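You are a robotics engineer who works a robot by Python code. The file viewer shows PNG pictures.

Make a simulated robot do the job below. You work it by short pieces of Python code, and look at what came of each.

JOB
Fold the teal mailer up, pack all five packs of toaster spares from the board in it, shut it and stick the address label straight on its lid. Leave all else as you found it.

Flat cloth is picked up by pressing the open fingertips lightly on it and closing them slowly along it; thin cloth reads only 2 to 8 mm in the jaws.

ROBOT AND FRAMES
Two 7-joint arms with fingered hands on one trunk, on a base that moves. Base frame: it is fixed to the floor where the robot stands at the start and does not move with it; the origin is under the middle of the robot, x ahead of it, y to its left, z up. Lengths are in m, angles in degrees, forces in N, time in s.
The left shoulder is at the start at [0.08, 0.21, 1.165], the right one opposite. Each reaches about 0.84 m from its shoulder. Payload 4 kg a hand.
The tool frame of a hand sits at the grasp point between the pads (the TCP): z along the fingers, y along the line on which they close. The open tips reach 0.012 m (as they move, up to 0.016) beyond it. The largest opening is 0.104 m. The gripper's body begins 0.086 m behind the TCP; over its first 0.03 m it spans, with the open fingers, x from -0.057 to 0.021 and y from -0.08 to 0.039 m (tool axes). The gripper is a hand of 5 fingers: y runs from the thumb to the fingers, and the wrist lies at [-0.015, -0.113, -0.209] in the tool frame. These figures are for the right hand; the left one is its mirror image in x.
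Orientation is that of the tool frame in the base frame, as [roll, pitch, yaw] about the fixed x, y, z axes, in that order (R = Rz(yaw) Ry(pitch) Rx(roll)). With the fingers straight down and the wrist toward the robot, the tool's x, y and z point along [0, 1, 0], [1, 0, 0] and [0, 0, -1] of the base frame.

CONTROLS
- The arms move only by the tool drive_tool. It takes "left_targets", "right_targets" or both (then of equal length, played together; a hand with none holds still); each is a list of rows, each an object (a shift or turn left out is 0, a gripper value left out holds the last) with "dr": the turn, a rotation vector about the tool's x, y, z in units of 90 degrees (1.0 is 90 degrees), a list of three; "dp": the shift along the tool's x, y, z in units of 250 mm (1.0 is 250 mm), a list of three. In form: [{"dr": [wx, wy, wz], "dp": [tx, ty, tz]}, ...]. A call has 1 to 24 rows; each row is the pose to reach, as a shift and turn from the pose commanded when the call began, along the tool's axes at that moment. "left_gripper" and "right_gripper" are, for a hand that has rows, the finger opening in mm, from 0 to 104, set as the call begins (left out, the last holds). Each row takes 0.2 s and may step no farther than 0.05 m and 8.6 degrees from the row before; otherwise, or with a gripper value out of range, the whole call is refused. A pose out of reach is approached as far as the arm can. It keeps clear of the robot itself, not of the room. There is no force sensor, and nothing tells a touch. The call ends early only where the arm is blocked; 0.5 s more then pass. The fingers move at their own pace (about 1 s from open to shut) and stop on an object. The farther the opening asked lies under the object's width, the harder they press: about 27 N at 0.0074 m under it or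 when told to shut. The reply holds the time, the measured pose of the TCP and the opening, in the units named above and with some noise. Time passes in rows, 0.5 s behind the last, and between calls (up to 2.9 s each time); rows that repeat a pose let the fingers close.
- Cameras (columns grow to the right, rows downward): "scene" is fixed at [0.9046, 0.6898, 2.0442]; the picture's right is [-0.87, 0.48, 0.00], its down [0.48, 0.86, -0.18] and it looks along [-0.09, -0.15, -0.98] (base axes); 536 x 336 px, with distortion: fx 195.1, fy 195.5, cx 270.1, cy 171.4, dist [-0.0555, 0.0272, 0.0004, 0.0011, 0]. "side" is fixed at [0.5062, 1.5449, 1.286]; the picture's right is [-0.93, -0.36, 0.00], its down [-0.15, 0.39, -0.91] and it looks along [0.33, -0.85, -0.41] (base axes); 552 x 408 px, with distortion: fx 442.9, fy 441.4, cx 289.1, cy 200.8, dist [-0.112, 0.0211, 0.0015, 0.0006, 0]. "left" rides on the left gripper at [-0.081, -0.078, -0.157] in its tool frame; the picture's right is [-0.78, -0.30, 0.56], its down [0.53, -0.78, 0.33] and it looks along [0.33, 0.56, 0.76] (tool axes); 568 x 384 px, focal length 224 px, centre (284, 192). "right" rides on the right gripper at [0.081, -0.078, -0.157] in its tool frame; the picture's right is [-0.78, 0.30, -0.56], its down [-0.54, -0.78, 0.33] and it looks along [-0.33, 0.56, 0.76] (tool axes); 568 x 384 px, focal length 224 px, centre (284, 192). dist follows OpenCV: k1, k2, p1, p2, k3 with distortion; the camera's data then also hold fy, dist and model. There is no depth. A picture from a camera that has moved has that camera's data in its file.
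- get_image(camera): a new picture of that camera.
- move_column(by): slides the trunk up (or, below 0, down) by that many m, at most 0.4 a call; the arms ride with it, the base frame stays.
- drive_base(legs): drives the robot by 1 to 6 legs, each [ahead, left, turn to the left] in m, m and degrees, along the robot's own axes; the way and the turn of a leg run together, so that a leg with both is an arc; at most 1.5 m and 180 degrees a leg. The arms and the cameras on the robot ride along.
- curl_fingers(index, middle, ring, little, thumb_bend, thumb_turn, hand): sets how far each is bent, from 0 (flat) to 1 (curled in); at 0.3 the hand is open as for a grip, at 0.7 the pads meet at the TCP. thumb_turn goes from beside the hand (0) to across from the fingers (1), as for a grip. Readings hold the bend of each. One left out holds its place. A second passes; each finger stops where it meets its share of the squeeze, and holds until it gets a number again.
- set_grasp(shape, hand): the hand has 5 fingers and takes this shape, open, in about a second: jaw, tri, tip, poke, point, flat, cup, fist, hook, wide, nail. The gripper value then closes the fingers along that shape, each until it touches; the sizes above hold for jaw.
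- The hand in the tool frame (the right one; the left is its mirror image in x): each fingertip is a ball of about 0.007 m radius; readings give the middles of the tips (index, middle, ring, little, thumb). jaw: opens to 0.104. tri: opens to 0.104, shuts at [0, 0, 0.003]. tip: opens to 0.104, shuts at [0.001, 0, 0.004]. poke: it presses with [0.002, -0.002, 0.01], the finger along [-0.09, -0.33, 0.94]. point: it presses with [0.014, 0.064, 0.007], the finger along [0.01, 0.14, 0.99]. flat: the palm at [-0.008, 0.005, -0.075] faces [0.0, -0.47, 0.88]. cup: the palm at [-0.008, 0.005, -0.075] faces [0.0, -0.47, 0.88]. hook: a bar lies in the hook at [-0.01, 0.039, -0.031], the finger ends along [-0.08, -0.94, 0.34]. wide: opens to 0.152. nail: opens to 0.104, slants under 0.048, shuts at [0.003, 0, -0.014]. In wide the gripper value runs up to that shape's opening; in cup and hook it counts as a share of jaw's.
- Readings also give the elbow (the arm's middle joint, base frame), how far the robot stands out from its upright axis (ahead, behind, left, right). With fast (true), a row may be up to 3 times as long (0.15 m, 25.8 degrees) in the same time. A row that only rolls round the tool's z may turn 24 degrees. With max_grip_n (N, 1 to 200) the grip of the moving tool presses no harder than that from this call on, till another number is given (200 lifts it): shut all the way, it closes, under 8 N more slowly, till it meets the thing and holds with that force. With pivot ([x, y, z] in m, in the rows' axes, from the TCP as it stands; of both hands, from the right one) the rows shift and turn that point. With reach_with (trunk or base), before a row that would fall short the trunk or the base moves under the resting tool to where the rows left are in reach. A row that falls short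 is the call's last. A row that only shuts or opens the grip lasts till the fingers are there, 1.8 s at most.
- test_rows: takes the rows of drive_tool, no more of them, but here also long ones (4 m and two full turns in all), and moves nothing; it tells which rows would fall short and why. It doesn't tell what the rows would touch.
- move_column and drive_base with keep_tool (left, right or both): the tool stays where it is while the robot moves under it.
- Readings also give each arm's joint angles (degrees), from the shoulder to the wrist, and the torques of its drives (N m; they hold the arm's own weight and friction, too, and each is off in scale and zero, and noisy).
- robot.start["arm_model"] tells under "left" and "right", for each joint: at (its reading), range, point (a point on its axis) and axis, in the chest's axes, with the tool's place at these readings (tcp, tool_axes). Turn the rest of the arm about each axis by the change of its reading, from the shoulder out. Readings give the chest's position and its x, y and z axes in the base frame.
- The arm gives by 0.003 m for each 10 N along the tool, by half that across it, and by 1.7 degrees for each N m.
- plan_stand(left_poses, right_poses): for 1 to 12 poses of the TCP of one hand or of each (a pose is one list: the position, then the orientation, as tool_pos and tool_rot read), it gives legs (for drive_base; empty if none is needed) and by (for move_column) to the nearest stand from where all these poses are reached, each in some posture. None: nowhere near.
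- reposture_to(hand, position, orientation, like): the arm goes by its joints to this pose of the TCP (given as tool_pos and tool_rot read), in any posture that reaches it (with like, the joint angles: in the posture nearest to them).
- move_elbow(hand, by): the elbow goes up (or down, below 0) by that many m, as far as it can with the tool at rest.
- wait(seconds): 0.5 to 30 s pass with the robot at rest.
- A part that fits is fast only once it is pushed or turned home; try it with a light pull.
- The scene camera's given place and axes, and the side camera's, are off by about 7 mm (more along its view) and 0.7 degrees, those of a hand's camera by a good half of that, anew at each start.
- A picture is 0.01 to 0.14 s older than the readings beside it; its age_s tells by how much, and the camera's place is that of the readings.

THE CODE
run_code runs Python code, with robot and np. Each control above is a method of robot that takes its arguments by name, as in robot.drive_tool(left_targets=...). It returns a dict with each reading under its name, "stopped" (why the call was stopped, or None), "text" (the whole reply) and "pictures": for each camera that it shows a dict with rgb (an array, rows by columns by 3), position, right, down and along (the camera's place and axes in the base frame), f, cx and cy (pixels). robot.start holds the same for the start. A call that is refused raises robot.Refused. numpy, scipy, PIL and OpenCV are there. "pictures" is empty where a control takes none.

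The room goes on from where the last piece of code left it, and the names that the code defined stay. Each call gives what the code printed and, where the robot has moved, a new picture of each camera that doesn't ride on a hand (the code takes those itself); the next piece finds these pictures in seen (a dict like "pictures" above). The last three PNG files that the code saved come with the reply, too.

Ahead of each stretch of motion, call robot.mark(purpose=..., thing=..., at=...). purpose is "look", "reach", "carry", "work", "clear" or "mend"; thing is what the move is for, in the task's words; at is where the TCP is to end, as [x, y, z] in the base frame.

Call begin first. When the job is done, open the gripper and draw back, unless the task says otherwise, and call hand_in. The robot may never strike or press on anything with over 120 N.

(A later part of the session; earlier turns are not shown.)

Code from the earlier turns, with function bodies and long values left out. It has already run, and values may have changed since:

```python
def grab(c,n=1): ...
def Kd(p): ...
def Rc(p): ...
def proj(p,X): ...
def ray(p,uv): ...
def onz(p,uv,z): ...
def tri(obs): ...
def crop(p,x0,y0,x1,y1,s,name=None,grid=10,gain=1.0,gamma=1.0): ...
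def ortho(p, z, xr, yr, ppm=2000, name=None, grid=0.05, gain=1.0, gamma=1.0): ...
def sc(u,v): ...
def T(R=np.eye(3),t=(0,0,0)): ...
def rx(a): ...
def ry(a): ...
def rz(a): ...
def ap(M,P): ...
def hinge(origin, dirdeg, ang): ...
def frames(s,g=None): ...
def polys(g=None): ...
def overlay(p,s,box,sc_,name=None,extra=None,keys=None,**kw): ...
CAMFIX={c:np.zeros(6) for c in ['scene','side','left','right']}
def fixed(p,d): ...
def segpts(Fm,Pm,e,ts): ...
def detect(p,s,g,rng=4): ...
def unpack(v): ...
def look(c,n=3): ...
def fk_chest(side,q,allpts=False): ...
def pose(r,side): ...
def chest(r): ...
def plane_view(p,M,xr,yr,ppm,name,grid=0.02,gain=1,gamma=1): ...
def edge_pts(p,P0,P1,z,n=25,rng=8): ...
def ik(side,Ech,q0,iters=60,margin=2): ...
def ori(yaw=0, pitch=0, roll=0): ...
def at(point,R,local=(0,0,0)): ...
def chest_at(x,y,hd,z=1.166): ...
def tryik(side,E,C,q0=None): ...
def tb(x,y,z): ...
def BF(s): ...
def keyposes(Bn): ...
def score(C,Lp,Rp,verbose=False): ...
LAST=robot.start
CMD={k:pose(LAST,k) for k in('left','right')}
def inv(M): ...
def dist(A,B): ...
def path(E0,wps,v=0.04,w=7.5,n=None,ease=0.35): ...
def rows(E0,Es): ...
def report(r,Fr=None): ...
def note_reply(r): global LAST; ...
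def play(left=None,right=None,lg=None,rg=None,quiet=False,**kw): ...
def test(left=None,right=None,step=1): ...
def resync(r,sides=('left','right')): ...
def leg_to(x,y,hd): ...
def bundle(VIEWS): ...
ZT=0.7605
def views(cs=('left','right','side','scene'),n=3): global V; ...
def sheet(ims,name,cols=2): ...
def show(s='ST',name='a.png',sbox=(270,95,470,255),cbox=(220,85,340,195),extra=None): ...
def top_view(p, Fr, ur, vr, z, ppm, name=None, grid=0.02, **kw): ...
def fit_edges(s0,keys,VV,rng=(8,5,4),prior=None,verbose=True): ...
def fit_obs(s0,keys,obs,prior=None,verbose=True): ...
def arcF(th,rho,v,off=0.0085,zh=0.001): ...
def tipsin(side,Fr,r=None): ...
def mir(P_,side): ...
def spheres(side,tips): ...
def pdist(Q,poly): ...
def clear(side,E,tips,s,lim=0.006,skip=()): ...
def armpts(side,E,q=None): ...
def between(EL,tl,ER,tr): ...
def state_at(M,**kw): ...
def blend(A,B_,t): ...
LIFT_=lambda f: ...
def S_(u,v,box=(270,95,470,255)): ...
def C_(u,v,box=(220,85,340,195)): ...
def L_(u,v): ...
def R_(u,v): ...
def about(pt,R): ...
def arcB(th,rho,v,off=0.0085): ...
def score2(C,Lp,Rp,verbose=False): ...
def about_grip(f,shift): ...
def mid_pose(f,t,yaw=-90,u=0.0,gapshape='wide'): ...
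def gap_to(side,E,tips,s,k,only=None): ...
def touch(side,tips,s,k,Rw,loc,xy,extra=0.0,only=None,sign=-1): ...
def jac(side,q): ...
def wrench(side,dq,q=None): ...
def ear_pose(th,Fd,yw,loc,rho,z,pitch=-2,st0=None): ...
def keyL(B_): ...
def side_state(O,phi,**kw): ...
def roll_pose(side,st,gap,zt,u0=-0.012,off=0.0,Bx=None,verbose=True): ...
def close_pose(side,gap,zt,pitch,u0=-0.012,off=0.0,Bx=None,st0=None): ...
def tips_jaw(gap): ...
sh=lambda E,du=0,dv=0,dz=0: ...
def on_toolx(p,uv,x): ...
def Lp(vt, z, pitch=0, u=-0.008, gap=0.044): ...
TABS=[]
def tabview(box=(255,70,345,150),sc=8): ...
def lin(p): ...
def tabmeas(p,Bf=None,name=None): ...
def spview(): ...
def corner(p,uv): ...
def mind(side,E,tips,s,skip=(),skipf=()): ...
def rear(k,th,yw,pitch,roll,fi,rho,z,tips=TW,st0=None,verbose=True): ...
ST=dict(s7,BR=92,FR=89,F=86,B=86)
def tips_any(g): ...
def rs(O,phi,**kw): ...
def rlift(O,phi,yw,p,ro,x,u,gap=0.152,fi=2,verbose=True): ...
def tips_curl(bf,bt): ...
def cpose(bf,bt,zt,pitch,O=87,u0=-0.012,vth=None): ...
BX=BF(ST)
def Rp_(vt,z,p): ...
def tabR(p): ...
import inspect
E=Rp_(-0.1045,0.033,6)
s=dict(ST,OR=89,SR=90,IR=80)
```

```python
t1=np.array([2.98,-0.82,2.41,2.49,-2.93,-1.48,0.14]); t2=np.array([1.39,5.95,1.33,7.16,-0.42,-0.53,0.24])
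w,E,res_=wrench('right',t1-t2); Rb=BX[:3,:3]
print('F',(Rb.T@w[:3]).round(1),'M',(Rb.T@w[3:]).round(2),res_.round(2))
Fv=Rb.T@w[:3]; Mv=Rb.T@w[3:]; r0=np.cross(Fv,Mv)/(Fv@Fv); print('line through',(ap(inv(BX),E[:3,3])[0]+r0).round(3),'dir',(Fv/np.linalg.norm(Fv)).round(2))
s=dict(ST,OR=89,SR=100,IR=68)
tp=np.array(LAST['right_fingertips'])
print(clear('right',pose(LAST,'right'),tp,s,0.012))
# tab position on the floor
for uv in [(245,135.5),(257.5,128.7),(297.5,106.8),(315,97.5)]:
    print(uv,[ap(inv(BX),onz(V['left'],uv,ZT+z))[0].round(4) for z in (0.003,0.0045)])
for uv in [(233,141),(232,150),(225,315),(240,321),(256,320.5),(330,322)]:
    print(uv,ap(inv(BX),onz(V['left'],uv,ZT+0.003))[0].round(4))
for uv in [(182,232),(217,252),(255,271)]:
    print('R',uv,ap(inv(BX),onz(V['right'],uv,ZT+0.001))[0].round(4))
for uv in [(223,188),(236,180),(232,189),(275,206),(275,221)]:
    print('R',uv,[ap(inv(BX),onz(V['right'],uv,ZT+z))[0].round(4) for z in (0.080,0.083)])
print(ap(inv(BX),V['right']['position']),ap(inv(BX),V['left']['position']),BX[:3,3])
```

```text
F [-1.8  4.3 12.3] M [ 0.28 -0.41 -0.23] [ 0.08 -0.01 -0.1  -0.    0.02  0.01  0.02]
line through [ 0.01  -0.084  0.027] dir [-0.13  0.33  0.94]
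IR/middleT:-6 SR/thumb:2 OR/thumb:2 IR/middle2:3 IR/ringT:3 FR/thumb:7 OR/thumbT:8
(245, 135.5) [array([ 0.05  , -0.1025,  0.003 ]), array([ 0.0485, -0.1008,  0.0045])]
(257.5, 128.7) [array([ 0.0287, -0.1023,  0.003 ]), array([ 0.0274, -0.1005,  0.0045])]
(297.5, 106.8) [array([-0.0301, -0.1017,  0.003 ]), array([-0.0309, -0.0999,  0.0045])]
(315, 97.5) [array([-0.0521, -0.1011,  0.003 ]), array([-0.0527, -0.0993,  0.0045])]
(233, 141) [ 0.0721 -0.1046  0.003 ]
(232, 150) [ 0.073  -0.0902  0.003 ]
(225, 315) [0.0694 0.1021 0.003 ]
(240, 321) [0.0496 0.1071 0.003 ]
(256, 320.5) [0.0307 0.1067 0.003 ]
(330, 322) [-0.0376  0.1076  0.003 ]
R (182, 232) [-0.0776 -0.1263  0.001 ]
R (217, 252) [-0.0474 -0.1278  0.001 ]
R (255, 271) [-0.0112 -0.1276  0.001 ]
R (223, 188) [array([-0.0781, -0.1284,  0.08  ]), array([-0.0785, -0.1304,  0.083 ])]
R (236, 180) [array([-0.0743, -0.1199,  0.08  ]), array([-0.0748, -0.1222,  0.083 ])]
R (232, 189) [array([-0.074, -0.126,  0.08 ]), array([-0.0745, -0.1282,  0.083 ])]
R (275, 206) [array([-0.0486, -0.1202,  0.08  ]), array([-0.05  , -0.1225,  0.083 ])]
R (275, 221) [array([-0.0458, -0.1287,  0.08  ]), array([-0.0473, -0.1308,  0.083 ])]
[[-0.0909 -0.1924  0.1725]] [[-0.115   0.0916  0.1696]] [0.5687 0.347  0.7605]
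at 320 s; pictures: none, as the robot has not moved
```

```python
E=Rp_(-0.1095,0.037,6)
robot.mark(purpose='work',thing='teal mailer (right inner wall)',at=E[:3,3].tolist())
r=play(right=path(CMD['right'],[E],v=0.002))
print(tipsin('right',BX).round(4))
w,E_,res_=wrench('right',np.array(r['right_joint torques'])-t2); print('dF',(Rb.T@w[:3]).round(1),'M',(Rb.T@w[3:]).round(2))
views(('left','right'),5)
sheet([crop(V['left'],200,0,380,160,4.5,grid=20,gain=1.6),crop(V['right'],170,140,350,300,4.5,grid=20,gain=1.1)],'a.png')
```

```text
reply: ["right joints allow a turn about the tool's z of: [230.0, -130.0]"]
left pos [-0.0116  0.0415  0.012 ] lag mm [ 1.7 -1.3 11.5] deg 1.0 gap 0.0959 q [14, 26, -10, 62, 42, -90, -96] tq [0.79, 2.64, 0.47, -0.47, -2.39, 0.83, -0.41]
right pos [-0.0124 -0.1027  0.0324] lag mm [-0.1  5.3 -0.3] deg 0.7 gap 0.0405 q [-37, 13, 27, 80, 34, -74, -69] tq [2.71, 4.93, 2.24, 7.13, -1.08, -0.74, 0.2]
t 321.5 stopped None
[[-0.0184 -0.0869  0.0289]
 [-0.0015 -0.1029  0.0354]
 [ 0.0154 -0.0948  0.0356]
 [ 0.0299 -0.0815  0.0471]
 [-0.0119 -0.1416  0.0246]]
dF [-1.3  3.7 -0.3] M [ 0.04 -0.17 -0.12]
at 321 s; pictures: scene, side, a.png
```

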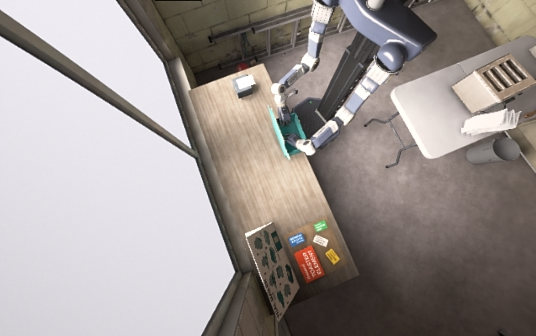

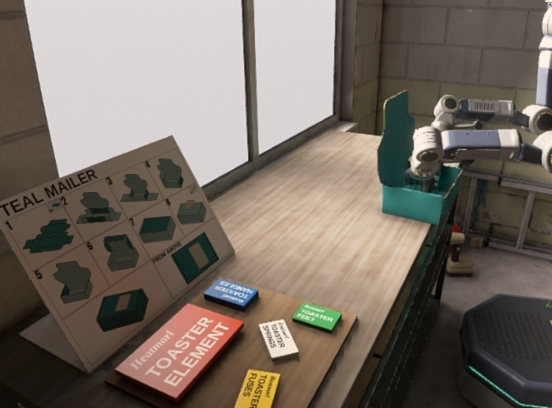

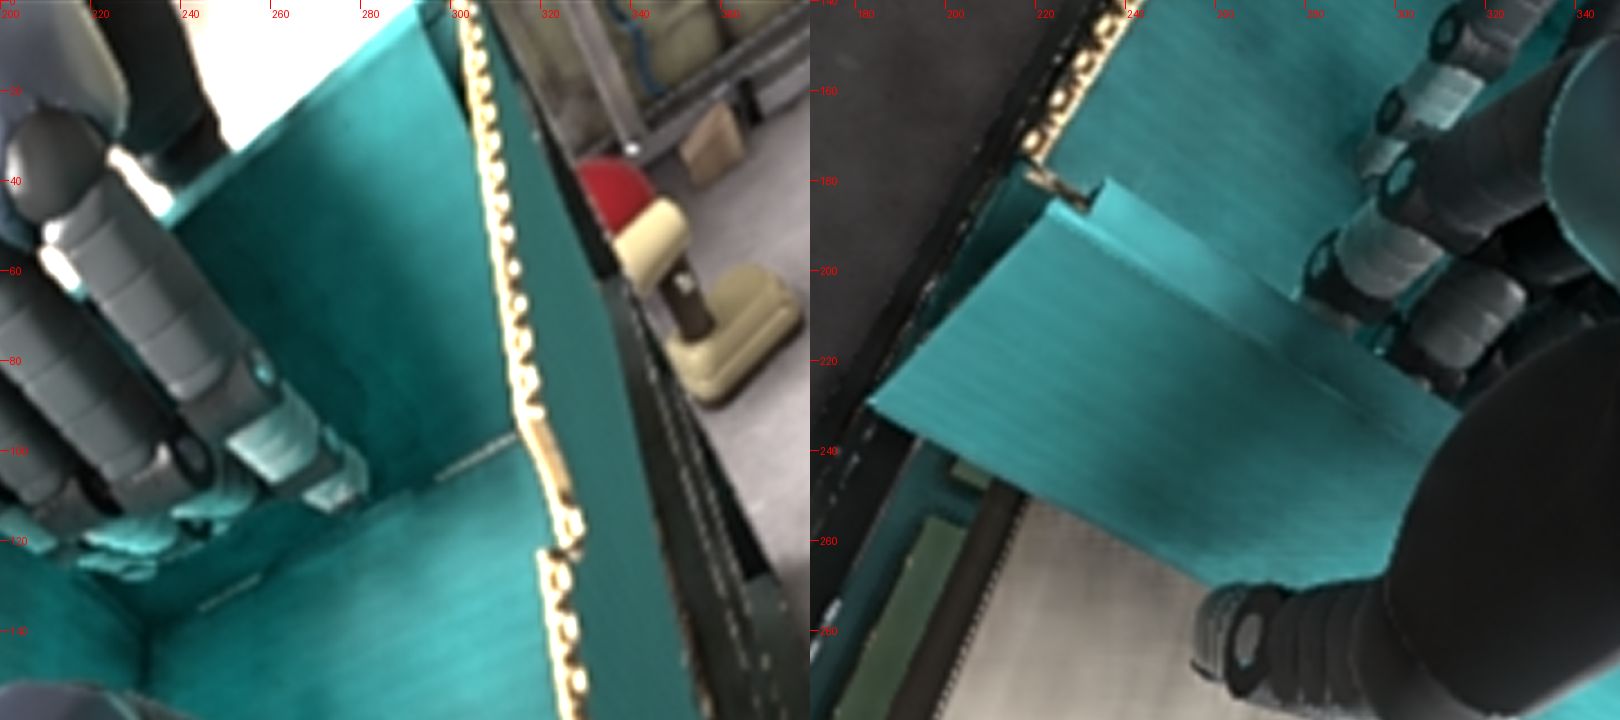

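```python
E=Rp_(-0.1185,0.0385,6)
robot.mark(purpose='work',thing='teal mailer (right inner wall)',at=E[:3,3].tolist())
r=play(right=path(CMD['right'],[E],v=0.003))
print(tipsin('right',BX).round(4))
w,E_,res_=wrench('right',np.array(r['right_joint torques'])-t2); print('dF',(Rb.T@w[:3]).round(1),'M',(Rb.T@w[3:]).round(2))
views(('left','right'),5)
sheet([crop(V['left'],200,0,380,160,4.5,grid=20,gain=1.6),crop(V['right'],170,140,350,300,4.5,grid=20,gain=1.1)],'a.png')
```

```text
reply: ["right joints allow a turn about the tool's z of: [230.0, -130.0]"]
left pos [-0.0115  0.041   0.0124] lag mm [ 1.8 -1.9 11.9] deg 0.8 gap 0.0938 q [14, 26, -10, 62, 42, -90, -96] tq [1.31, 2.48, 0.67, -0.86, -2.64, 0.78, -0.44]
right pos [-0.0145 -0.1122  0.0351] lag mm [-2.2  4.7  0.9] deg 0.8 gap 0.0407 q [-36, 12, 28, 81, 34, -75, -70] tq [3.63, 3.45, 3.19, 7.4, -1.7, 0.07, 0.08]
t 322.8 stopped None
[[-0.0205 -0.0964  0.0317]
 [-0.0023 -0.1078  0.037 ]
 [ 0.0133 -0.1042  0.0383]
 [ 0.0278 -0.0909  0.0497]
 [-0.0139 -0.1511  0.0273]]
dF [1.9 6.9 1.6] M [-0.58  1.19  0.94]
at 323 s; pictures: scene, side, a.png
```

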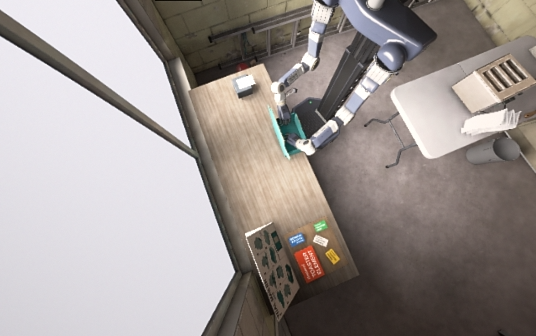

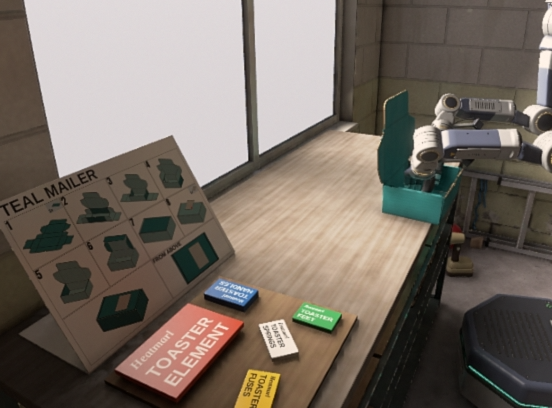

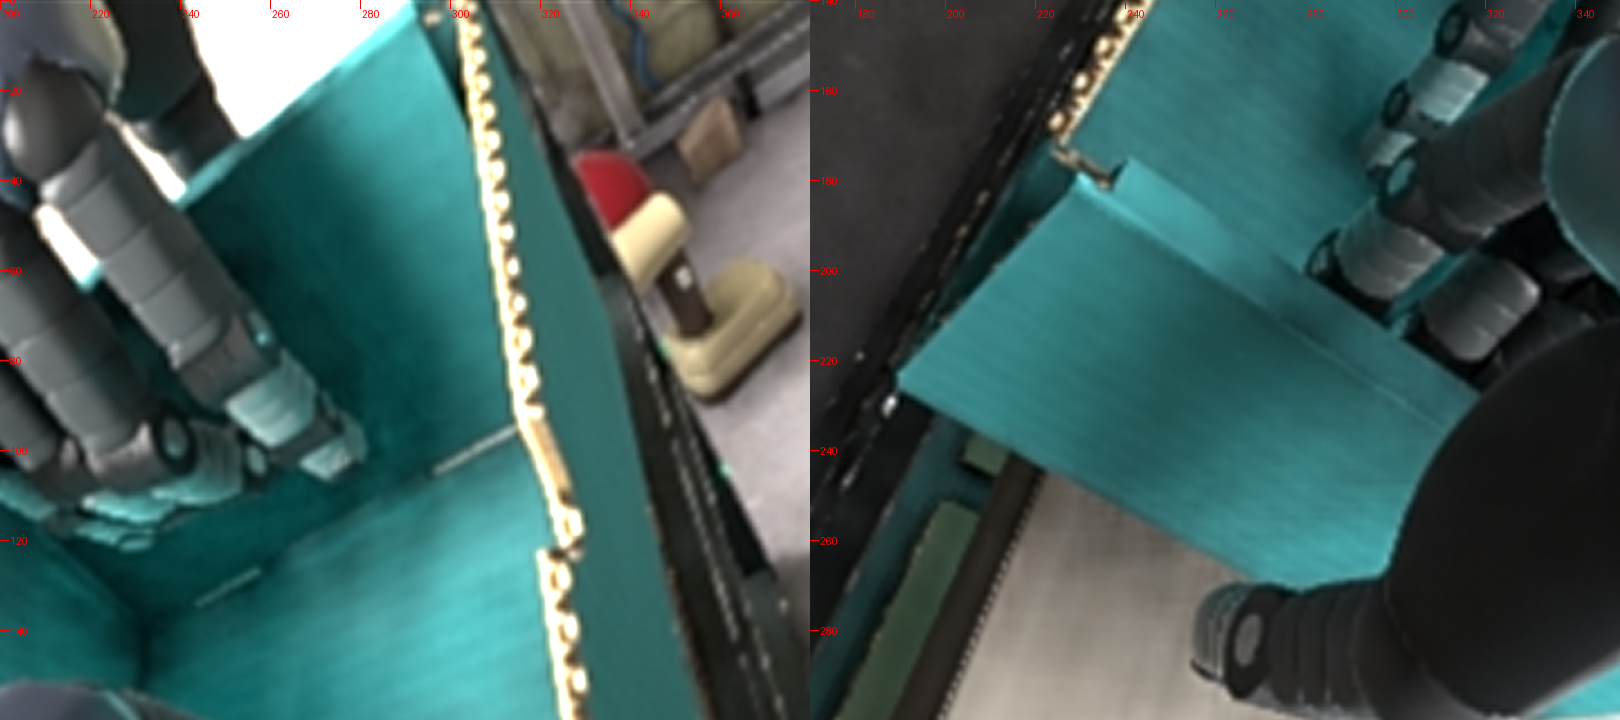

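```python
V['right']=look('right',8); V['left']=look('left',10)
sheet([crop(V['right'],210,155,280,225,12,grid=10,gain=1.1),crop(V['left'],255,0,325,70,12,grid=10,gain=1.1),crop(V['left'],215,95,285,165,12,grid=10,gain=2.6),crop(V['left'],265,65,335,135,12,grid=10,gain=2.0)],'a.png')
print(LAST['right_bend'],LAST['right_fingertips'])
print(tips_curl(0.63,0.55).round(4)); print(tips_curl(0.68,0.66).round(4)); print(tips_jaw(0.012).round(4) if True else '')
```

```text
[0.63, 0.72, 0.7, 0.6, 0.54, 1.0] [[0.0059, 0.0154, 0.0051], [-0.0122, 0.0044, -0.0014], [-0.0279, 0.0079, -0.0022], [-0.0426, 0.0222, -0.0121], [0.0, -0.0395, 0.0036]]
[[ 0.006   0.0161  0.0038]
 [-0.011   0.0161  0.004 ]
 [-0.0272  0.0171  0.    ]
 [-0.0422  0.0182 -0.0109]
 [ 0.     -0.0275  0.0026]]
[[ 0.006   0.0096  0.004 ]
 [-0.011   0.0096  0.004 ]
 [-0.027   0.0106  0.    ]
 [-0.0421  0.0123 -0.0116]
 [ 0.     -0.0132  0.0029]]
[[ 0.006   0.013   0.0039]
 [-0.011   0.013   0.004 ]
 [-0.0271  0.014   0.    ]
 [-0.0421  0.0154 -0.0112]
 [ 0.     -0.014   0.0029]]
at 323 s; pictures: a.png
```

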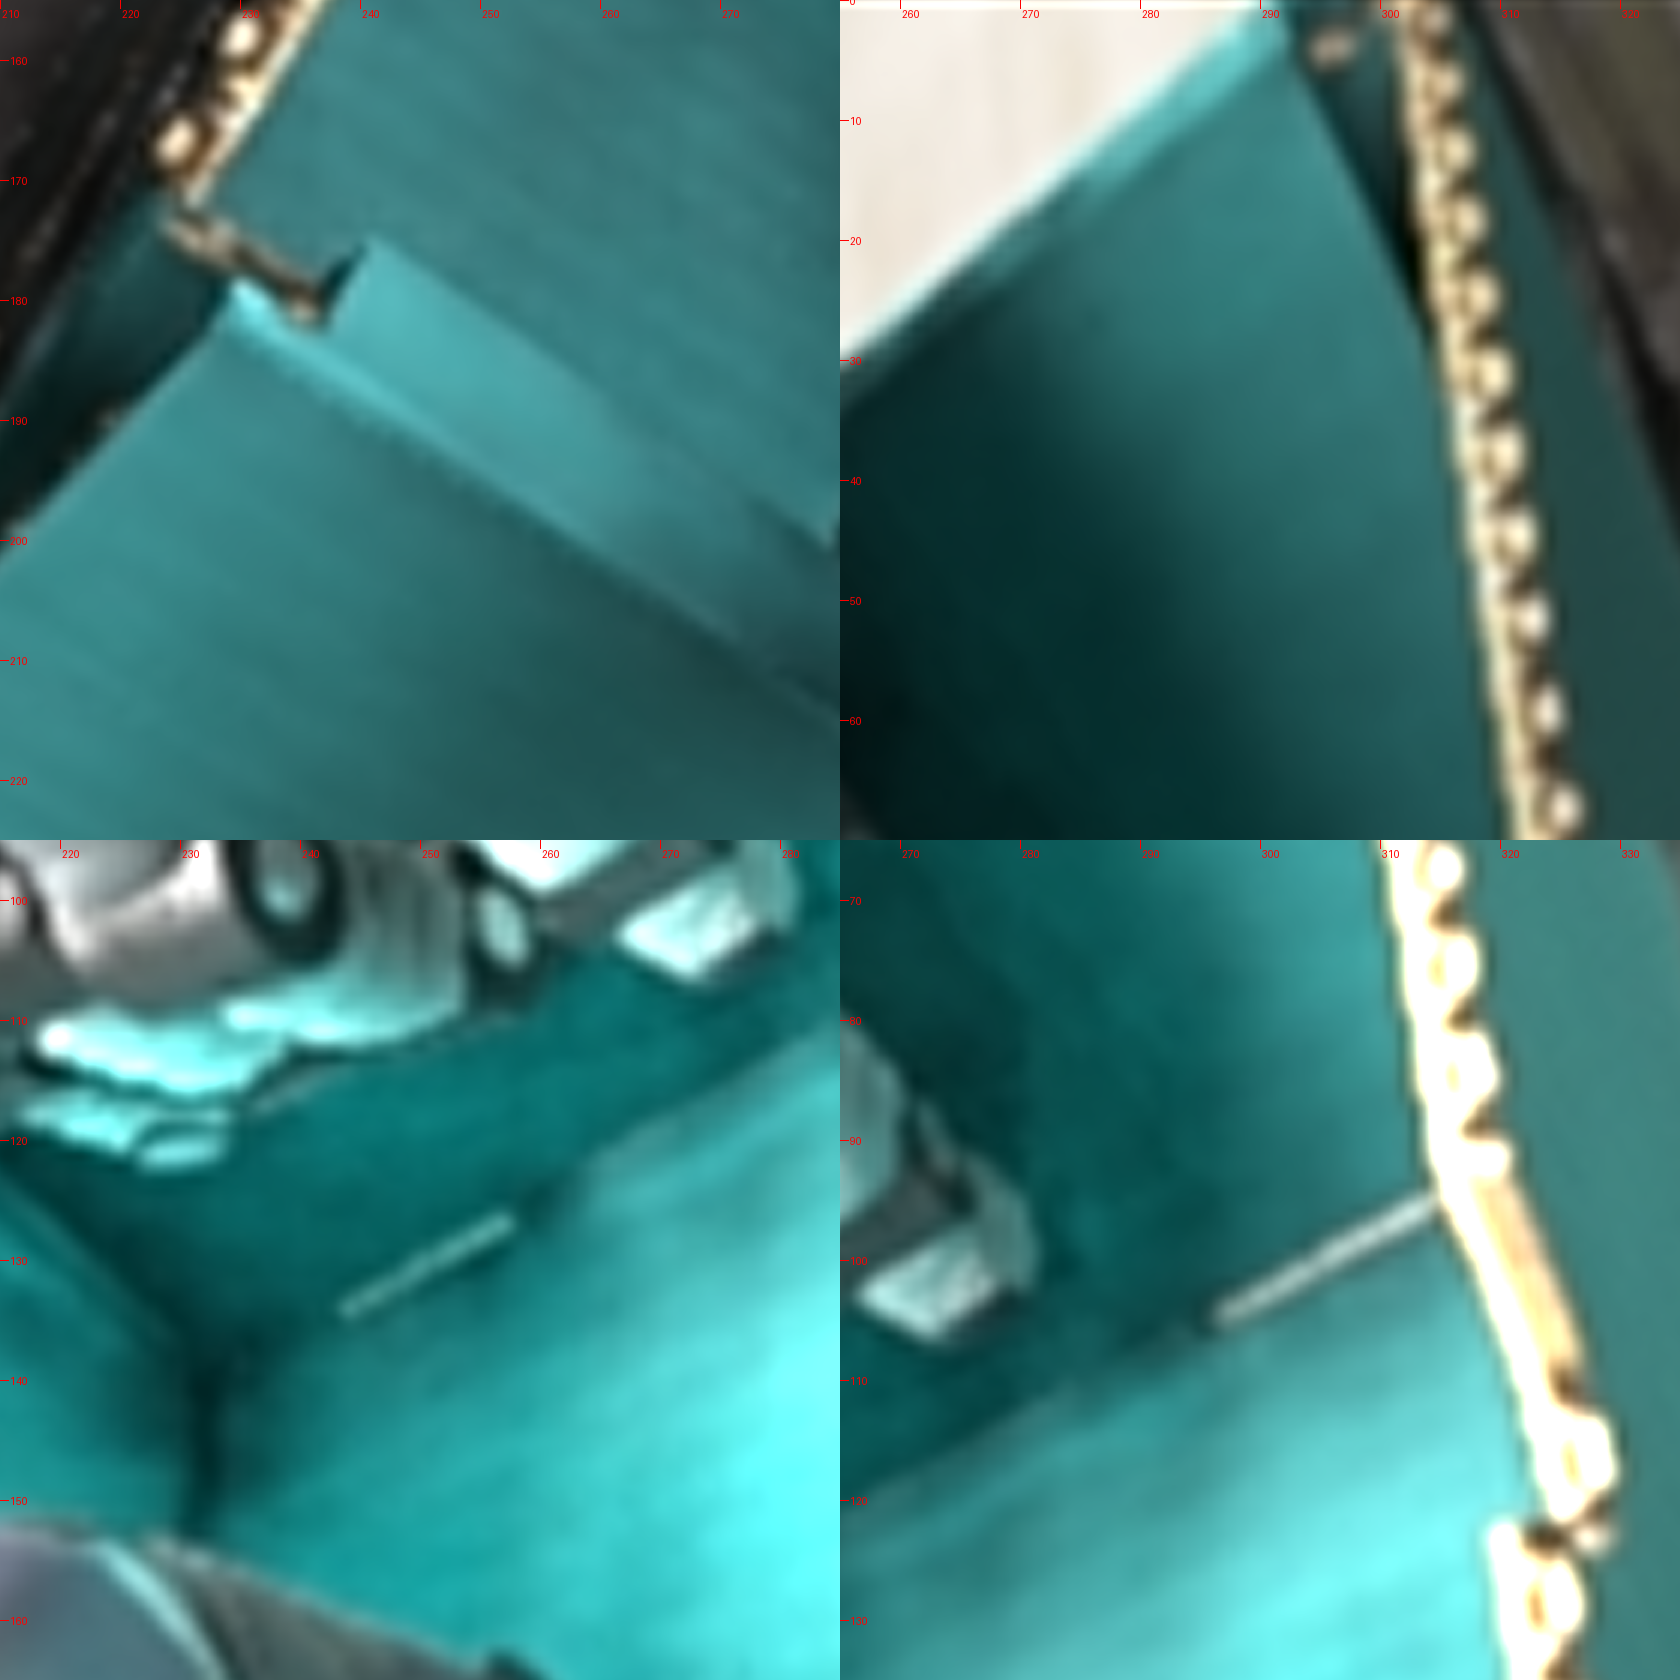

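```python
p=V['left']; tw=ap(pose(LAST,'right'),LAST['right_fingertips'])
print(proj(p,tw).round(1))
ims=[]
for ir in (90,80):
    s=dict(ST,y=ST['y']-0.0025,OR=88,SR=92,IR=ir)
    ims.append(overlay(p,s,(170,70,290,190),7,grid=10,gain=2.6,keys=['IR','base'],extra=tw))
ims.append(crop(p,170,70,290,190,7,grid=10,gain=3.5))
ims.append(crop(p,200,290,320,384,7,grid=10,gain=3.5))
sheet(ims,'a.png')
for uv in [(244,134),(257.5,126.7),(296.5,105),(314,95.7)]:
    print(uv,[ap(inv(BX),onz(p,uv,ZT+z))[0].round(4) for z in (0.003,0.0045)])
print(tri([(V['left'],(292,2)),(V['right'],(241,175))]), ap(inv(BX),tri([(V['left'],(292,2)),(V['right'],(241,175))])[0]))
for uv in [(190,224),(222,244)]: print('R',uv,ap(inv(BX),onz(V['right'],uv,ZT+0.001))[0].round(4))
for uv in [(229,180),(241,175),(279,201)]:
    print('R',uv,[ap(inv(BX),onz(V['right'],uv,ZT+z))[0].round(4) for z in (0.080,0.083)])
```

```text
[[274.3  97.5]
 [257.5  95. ]
 [246.  103.7]
 [228.4 112.6]
 [270.3  69. ]]
(244, 134) [array([ 0.0501, -0.1042,  0.003 ]), array([ 0.0486, -0.1025,  0.0045])]
(257.5, 126.7) [array([ 0.027 , -0.1037,  0.003 ]), array([ 0.0257, -0.102 ,  0.0045])]
(296.5, 105) [array([-0.0306, -0.1034,  0.003 ]), array([-0.0313, -0.1016,  0.0045])]
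(314, 95.7) [array([-0.0527, -0.1027,  0.003 ]), array([-0.0533, -0.1009,  0.0045])]
(array([0.4768, 0.238 , 0.8409]), [array([-1.4,  0.7]), array([-2.1, -0.8])]) [[-0.0746 -0.1215  0.0804]]
R (190, 224) [-0.0766 -0.1265  0.001 ]
R (222, 244) [-0.046  -0.1287  0.001 ]
R (229, 180) [array([-0.0778, -0.1286,  0.08  ]), array([-0.0782, -0.1309,  0.083 ])]
R (241, 175) [array([-0.0732, -0.1208,  0.08  ]), array([-0.0738, -0.1234,  0.083 ])]
R (279, 201) [array([-0.0451, -0.1212,  0.08  ]), array([-0.0465, -0.1237,  0.083 ])]
at 323 s; pictures: a.png
```

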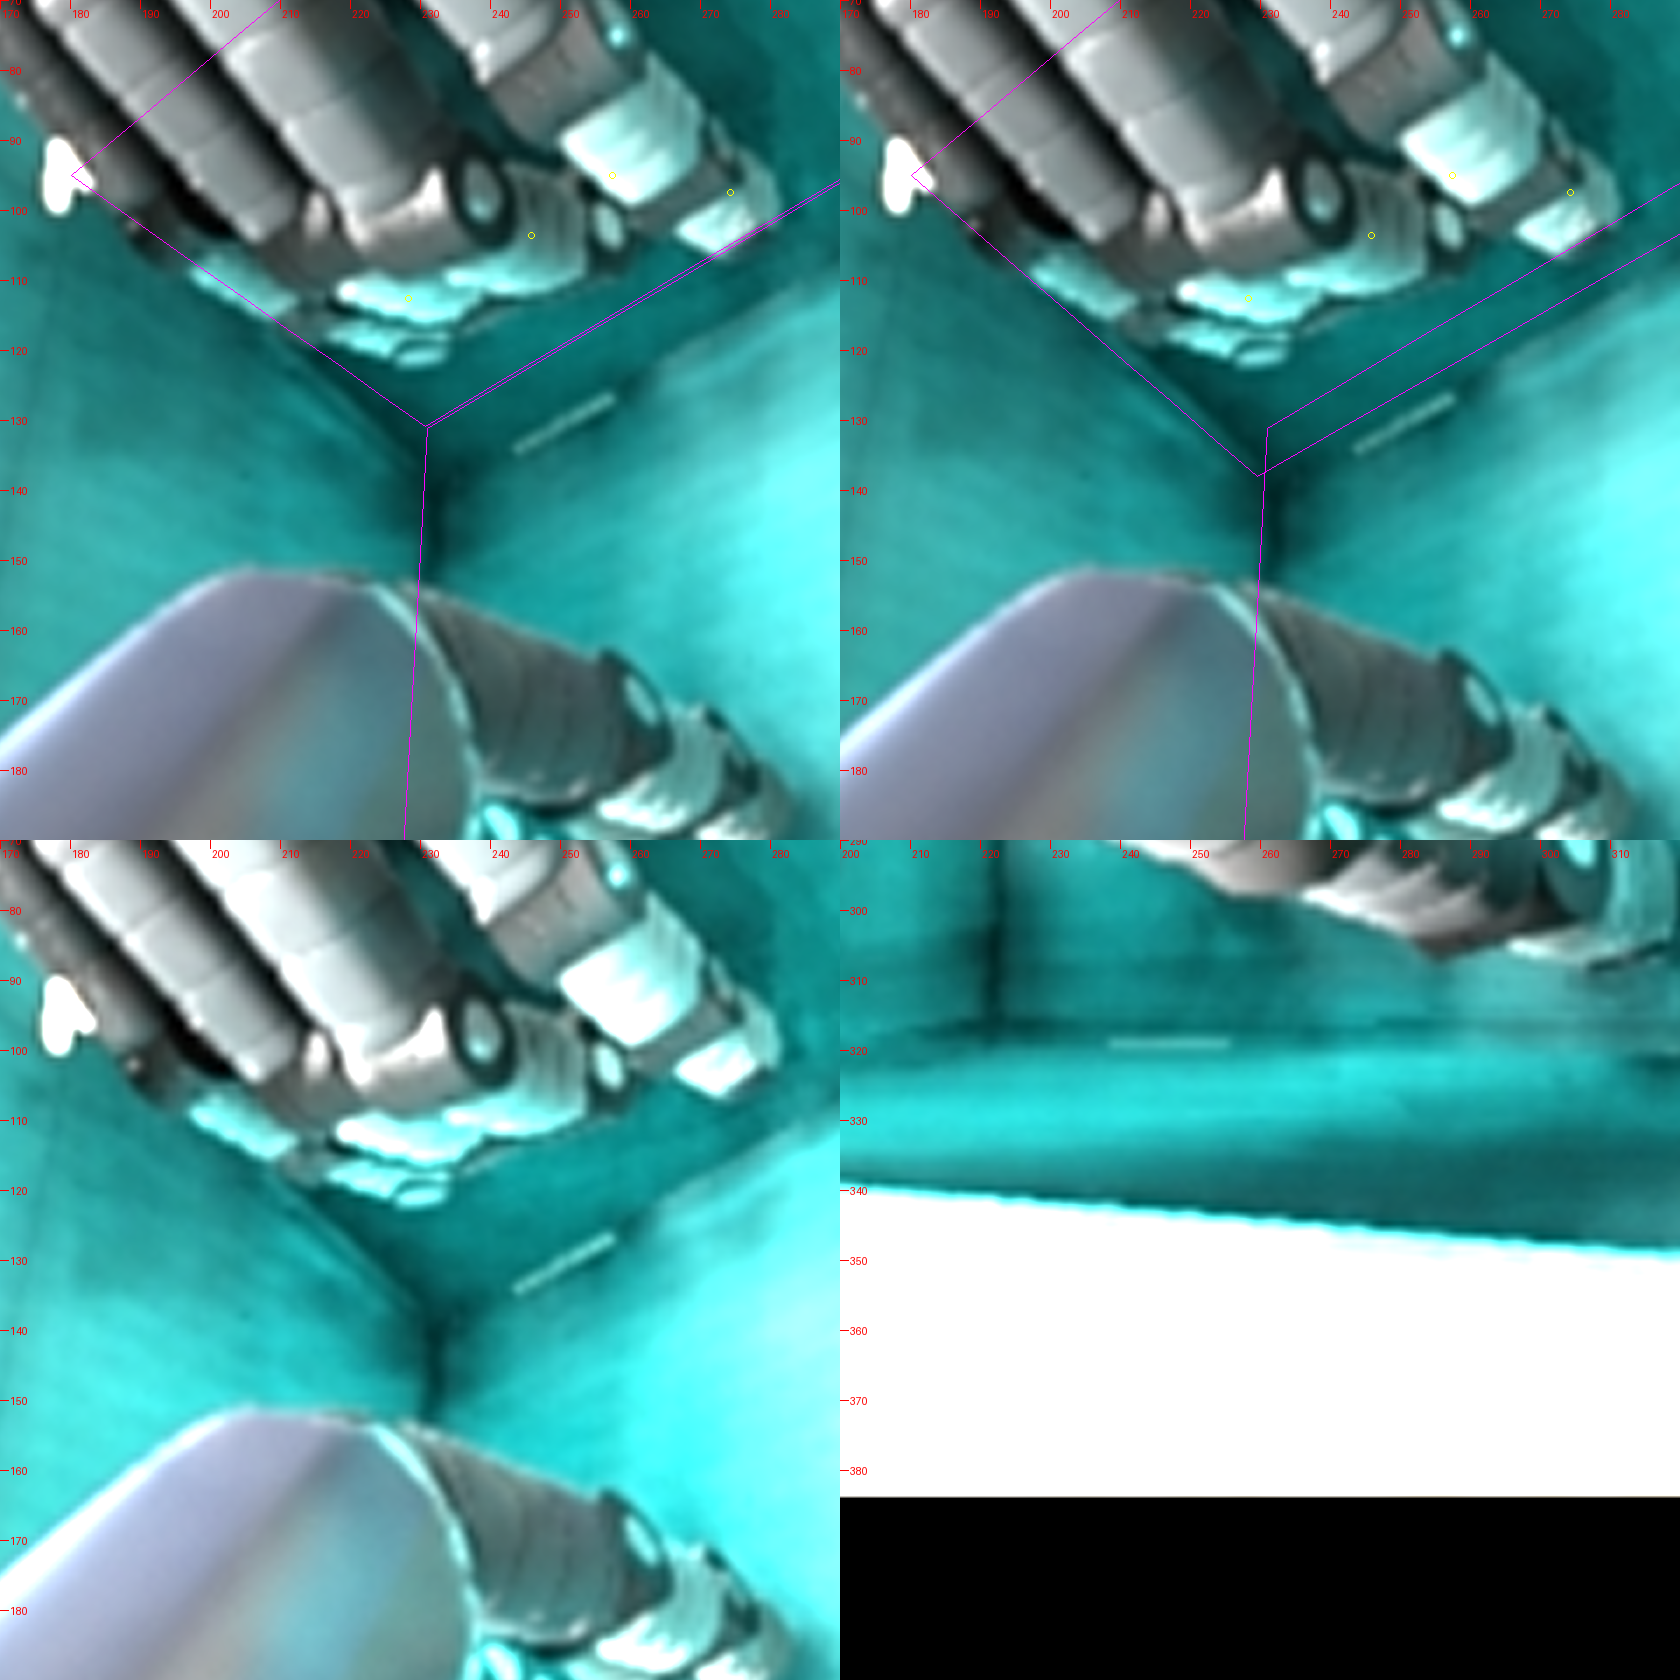

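```python
p=V['left']
sheet([crop(p,290,290,410,384,7,grid=10,gain=1.0),crop(p,290,290,410,384,7,grid=10,gain=3.0),crop(p,140,290,260,384,7,grid=10,gain=0.9),crop(V['right'],270,25,350,105,10,grid=10,gain=1.5)],'a.png')
for uv in [(240,342.5),(320,349.5),(247,319),(300,320)]:
    print(uv,[ap(inv(BX),onz(p,uv,ZT+z))[0].round(4) for z in (0.003,0.080,0.083)])
print(CAMFIX); print(TABS); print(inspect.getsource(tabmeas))
```

```text
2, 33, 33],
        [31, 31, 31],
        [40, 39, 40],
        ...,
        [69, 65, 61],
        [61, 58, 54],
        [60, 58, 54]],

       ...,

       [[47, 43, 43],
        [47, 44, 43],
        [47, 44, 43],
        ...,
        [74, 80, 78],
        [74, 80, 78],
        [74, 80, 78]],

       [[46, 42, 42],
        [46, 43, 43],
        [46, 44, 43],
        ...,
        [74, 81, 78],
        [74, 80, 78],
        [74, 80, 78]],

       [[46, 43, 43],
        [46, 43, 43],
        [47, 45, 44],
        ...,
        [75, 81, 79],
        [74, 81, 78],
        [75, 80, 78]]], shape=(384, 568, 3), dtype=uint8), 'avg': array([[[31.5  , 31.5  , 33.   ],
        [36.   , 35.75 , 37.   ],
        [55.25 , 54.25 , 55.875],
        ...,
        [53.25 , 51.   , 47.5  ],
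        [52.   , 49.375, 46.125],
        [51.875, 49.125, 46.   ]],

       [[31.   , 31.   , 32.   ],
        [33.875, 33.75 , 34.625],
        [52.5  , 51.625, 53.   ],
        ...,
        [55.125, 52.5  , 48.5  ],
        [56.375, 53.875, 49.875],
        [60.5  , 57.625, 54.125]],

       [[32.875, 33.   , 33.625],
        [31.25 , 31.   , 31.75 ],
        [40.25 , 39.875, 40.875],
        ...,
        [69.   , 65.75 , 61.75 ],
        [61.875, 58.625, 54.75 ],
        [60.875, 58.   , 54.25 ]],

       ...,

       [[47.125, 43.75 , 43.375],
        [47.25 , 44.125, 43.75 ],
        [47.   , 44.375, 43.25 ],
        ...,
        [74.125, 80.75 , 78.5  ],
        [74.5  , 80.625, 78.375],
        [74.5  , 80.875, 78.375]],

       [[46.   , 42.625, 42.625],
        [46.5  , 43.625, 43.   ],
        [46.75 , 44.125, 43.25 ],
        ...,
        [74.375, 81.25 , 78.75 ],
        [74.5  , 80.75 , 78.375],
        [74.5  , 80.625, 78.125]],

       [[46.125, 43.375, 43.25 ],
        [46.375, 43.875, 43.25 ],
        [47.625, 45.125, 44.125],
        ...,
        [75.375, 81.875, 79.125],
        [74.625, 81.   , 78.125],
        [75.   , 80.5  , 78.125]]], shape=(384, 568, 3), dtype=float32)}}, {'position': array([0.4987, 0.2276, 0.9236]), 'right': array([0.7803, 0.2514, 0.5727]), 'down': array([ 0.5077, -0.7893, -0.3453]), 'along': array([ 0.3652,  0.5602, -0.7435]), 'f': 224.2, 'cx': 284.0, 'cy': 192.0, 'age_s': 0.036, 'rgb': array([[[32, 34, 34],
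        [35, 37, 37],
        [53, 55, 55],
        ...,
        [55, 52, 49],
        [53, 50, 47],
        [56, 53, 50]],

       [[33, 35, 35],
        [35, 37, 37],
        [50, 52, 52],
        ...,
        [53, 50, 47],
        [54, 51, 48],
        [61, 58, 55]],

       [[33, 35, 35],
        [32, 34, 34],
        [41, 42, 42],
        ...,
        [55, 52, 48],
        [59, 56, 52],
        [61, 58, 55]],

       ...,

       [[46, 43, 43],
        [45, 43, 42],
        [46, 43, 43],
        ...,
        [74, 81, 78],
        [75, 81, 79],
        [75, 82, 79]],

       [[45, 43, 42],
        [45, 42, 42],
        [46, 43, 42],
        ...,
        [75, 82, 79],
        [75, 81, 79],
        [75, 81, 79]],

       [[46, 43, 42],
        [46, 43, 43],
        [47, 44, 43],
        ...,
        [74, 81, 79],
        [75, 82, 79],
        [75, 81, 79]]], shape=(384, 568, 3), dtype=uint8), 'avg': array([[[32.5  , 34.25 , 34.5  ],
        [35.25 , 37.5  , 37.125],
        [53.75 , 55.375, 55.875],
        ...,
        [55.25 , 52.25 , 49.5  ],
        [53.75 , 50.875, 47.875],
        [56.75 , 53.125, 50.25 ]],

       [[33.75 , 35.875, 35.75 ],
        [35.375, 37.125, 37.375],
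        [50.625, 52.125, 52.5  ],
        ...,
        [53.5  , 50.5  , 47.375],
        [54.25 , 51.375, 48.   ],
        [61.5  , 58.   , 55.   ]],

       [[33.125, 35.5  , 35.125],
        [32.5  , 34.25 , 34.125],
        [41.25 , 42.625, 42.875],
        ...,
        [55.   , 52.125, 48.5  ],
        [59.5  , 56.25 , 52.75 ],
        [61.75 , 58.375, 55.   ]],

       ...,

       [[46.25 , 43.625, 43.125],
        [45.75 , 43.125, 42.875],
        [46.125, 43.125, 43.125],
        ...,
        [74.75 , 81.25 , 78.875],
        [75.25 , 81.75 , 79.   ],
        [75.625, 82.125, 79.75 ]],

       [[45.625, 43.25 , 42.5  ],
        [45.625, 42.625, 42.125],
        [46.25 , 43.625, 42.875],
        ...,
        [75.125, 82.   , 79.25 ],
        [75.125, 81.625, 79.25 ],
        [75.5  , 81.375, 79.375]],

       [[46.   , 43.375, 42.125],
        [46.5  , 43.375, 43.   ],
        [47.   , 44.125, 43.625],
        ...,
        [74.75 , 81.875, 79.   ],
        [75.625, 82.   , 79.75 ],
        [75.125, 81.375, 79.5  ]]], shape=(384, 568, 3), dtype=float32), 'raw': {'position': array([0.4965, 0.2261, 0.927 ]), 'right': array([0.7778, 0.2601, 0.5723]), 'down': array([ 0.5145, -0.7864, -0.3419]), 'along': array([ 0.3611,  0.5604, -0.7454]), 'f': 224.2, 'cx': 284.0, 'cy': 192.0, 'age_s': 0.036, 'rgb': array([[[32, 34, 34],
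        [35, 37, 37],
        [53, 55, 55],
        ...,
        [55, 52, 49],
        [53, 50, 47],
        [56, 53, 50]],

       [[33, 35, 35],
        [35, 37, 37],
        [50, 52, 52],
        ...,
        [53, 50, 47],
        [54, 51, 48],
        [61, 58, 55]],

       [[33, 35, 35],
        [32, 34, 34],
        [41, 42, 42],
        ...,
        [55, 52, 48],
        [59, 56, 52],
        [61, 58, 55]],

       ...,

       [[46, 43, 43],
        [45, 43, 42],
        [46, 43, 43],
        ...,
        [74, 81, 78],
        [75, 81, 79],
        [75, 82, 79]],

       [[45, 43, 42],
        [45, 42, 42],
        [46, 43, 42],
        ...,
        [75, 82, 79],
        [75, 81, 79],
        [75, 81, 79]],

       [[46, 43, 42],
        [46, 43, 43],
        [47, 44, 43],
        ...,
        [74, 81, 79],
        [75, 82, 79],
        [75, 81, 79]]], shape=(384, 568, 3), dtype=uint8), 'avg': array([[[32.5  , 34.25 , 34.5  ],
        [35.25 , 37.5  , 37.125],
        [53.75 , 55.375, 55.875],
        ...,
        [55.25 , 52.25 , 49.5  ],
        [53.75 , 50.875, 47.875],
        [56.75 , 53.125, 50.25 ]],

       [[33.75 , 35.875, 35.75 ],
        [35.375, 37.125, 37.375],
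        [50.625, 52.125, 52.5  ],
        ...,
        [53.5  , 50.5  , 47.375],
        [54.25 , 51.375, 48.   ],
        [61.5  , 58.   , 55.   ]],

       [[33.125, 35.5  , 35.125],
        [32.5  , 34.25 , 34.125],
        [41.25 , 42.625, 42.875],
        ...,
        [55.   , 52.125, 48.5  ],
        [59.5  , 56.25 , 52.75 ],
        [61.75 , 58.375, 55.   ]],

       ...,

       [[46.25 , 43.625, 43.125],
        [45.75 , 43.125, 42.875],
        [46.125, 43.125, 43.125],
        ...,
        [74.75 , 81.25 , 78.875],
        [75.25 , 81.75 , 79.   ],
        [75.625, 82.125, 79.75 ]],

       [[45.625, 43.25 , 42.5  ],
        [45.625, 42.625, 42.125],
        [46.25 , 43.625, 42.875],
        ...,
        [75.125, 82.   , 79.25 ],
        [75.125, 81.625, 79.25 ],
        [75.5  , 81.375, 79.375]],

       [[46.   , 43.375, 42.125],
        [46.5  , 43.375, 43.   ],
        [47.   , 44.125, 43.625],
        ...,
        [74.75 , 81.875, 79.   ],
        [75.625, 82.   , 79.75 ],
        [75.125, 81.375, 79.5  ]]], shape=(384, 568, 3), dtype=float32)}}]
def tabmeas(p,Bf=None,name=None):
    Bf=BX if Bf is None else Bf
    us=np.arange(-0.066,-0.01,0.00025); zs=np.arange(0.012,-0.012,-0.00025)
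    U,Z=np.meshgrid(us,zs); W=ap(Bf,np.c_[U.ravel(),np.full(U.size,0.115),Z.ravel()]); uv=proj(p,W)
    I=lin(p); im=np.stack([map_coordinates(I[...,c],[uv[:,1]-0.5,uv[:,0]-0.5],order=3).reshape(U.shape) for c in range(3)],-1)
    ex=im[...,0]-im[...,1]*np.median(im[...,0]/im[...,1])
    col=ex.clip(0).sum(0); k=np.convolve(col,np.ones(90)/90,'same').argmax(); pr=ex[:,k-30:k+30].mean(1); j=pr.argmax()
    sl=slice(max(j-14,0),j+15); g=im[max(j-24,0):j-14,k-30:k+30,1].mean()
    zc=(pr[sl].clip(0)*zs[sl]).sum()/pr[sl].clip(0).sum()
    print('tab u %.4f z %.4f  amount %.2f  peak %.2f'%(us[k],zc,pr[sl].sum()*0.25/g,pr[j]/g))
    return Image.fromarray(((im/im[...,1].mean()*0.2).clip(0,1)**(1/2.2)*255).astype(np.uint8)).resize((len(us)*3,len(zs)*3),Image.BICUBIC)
at 323 s; pictures: a.png
```

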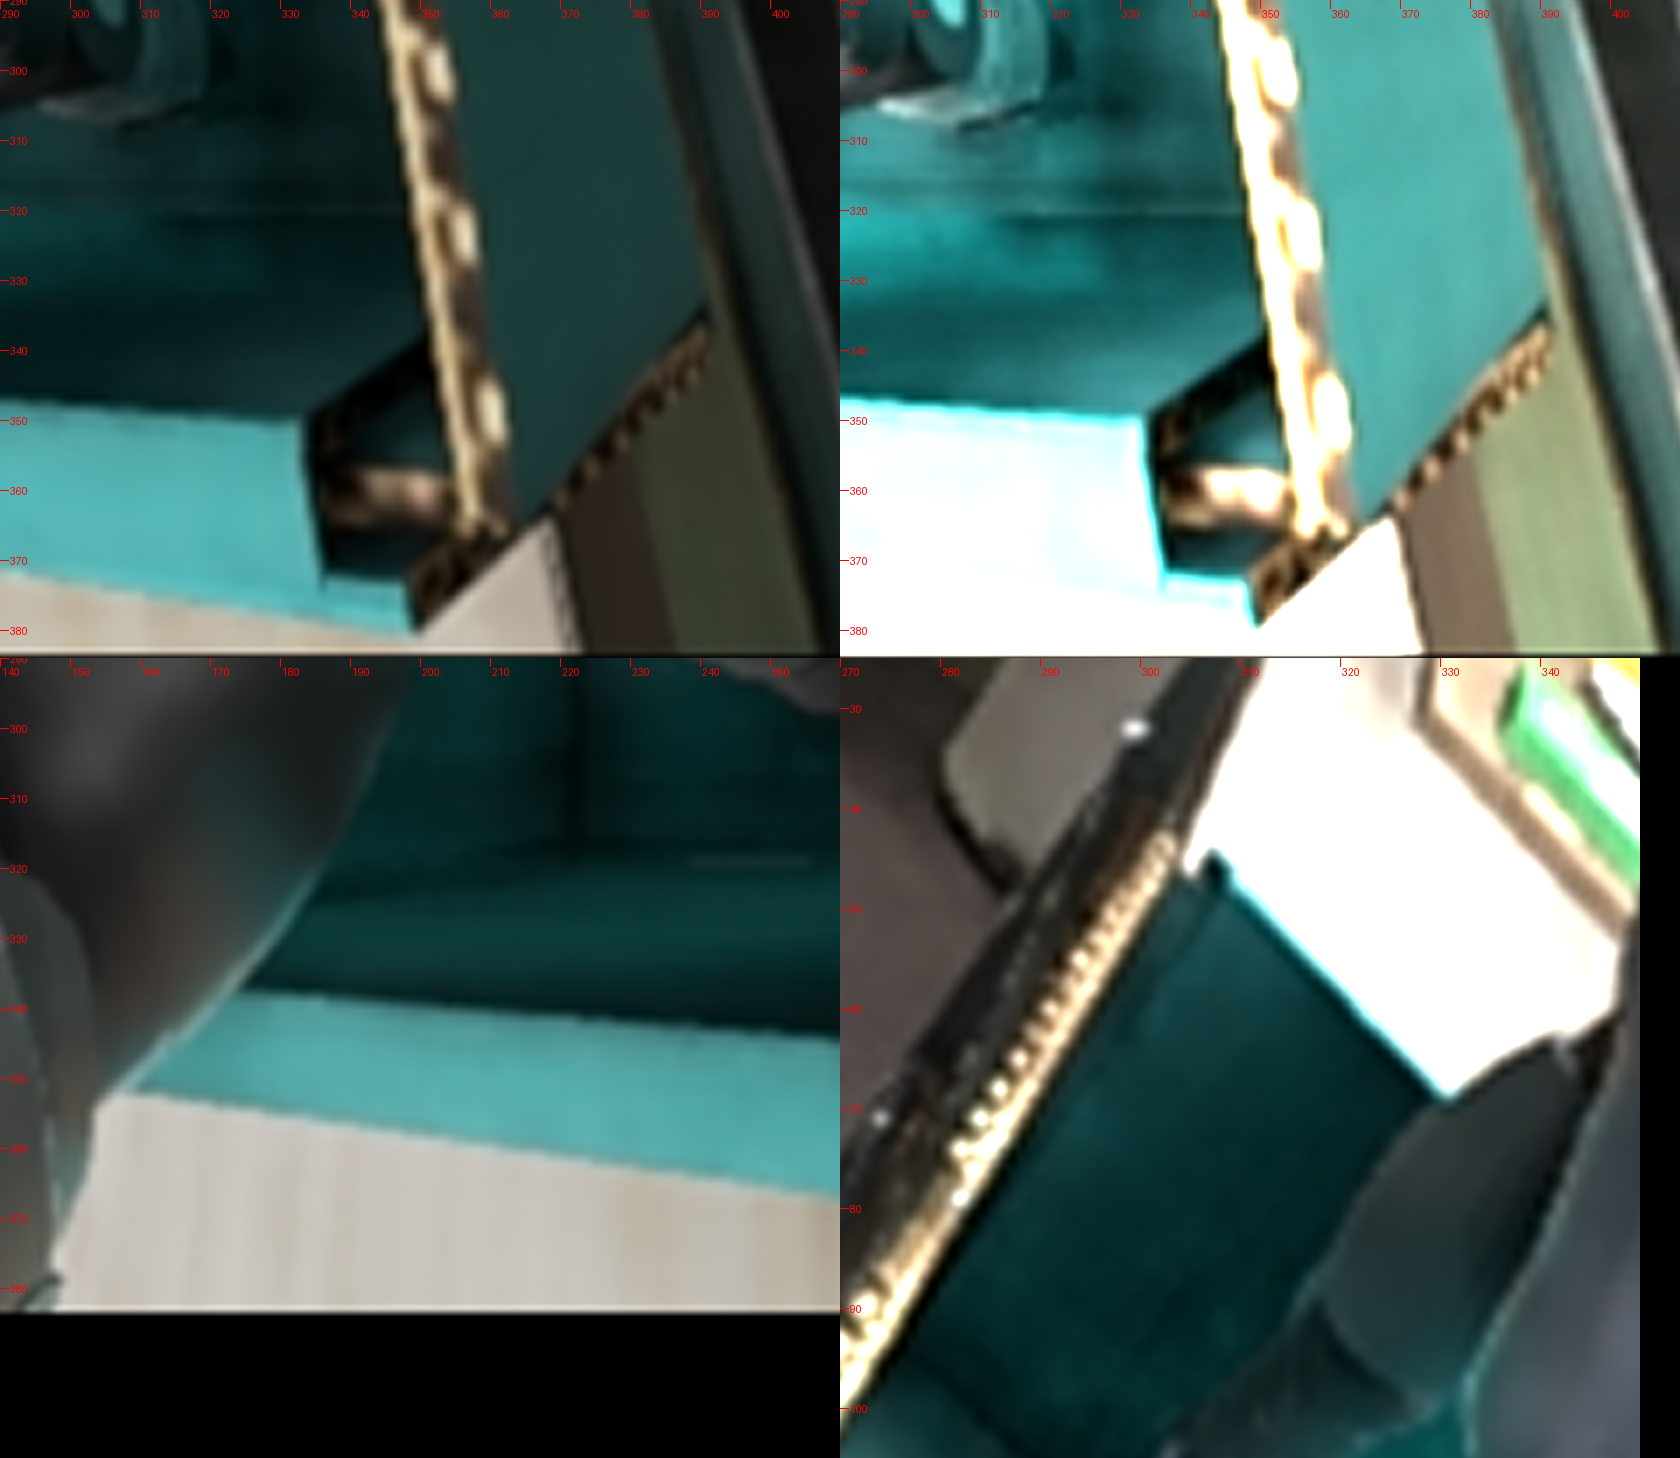

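```python
p=V['left']
for uv in [(240,342.5),(333,351),(336,374),(349,380),(240,364),(345,360),(391,336),(247,319),(330,320),(330,322),(300,316)]:
    print(uv,[ap(inv(BX),onz(p,uv,ZT+z))[0].round(4).tolist() for z in (0.003,0.080,0.083)])
```

```text
(240, 342.5) [[0.0486, 0.1246, 0.003], [-0.0269, 0.1097, 0.08], [-0.0298, 0.1091, 0.083]]
(333, 351) [[-0.0378, 0.1261, 0.003], [-0.0736, 0.1105, 0.08], [-0.075, 0.1099, 0.083]]
(336, 374) [[-0.0379, 0.1385, 0.003], [-0.0737, 0.1172, 0.08], [-0.0751, 0.1163, 0.083]]
(349, 380) [[-0.0462, 0.1407, 0.003], [-0.0782, 0.1184, 0.08], [-0.0794, 0.1175, 0.083]]
(240, 364) [[0.0481, 0.1397, 0.003], [-0.0272, 0.1178, 0.08], [-0.0301, 0.117, 0.083]]
(345, 360) [[-0.0455, 0.1305, 0.003], [-0.0778, 0.1129, 0.08], [-0.079, 0.1122, 0.083]]
(391, 336) [[-0.0771, 0.1164, 0.003], [-0.0949, 0.1052, 0.08], [-0.0956, 0.1048, 0.083]]
(247, 319) [[0.0408, 0.1069, 0.003], [-0.0312, 0.1001, 0.08], [-0.034, 0.0998, 0.083]]
(330, 320) [[-0.0385, 0.1079, 0.003], [-0.074, 0.1006, 0.08], [-0.0754, 0.1003, 0.083]]
(330, 322) [[-0.0383, 0.1091, 0.003], [-0.0739, 0.1013, 0.08], [-0.0753, 0.101, 0.083]]
(300, 316) [[-0.014, 0.1051, 0.003], [-0.0608, 0.0991, 0.08], [-0.0626, 0.0989, 0.083]]
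at 323 s; pictures: none, as the robot has not moved
```

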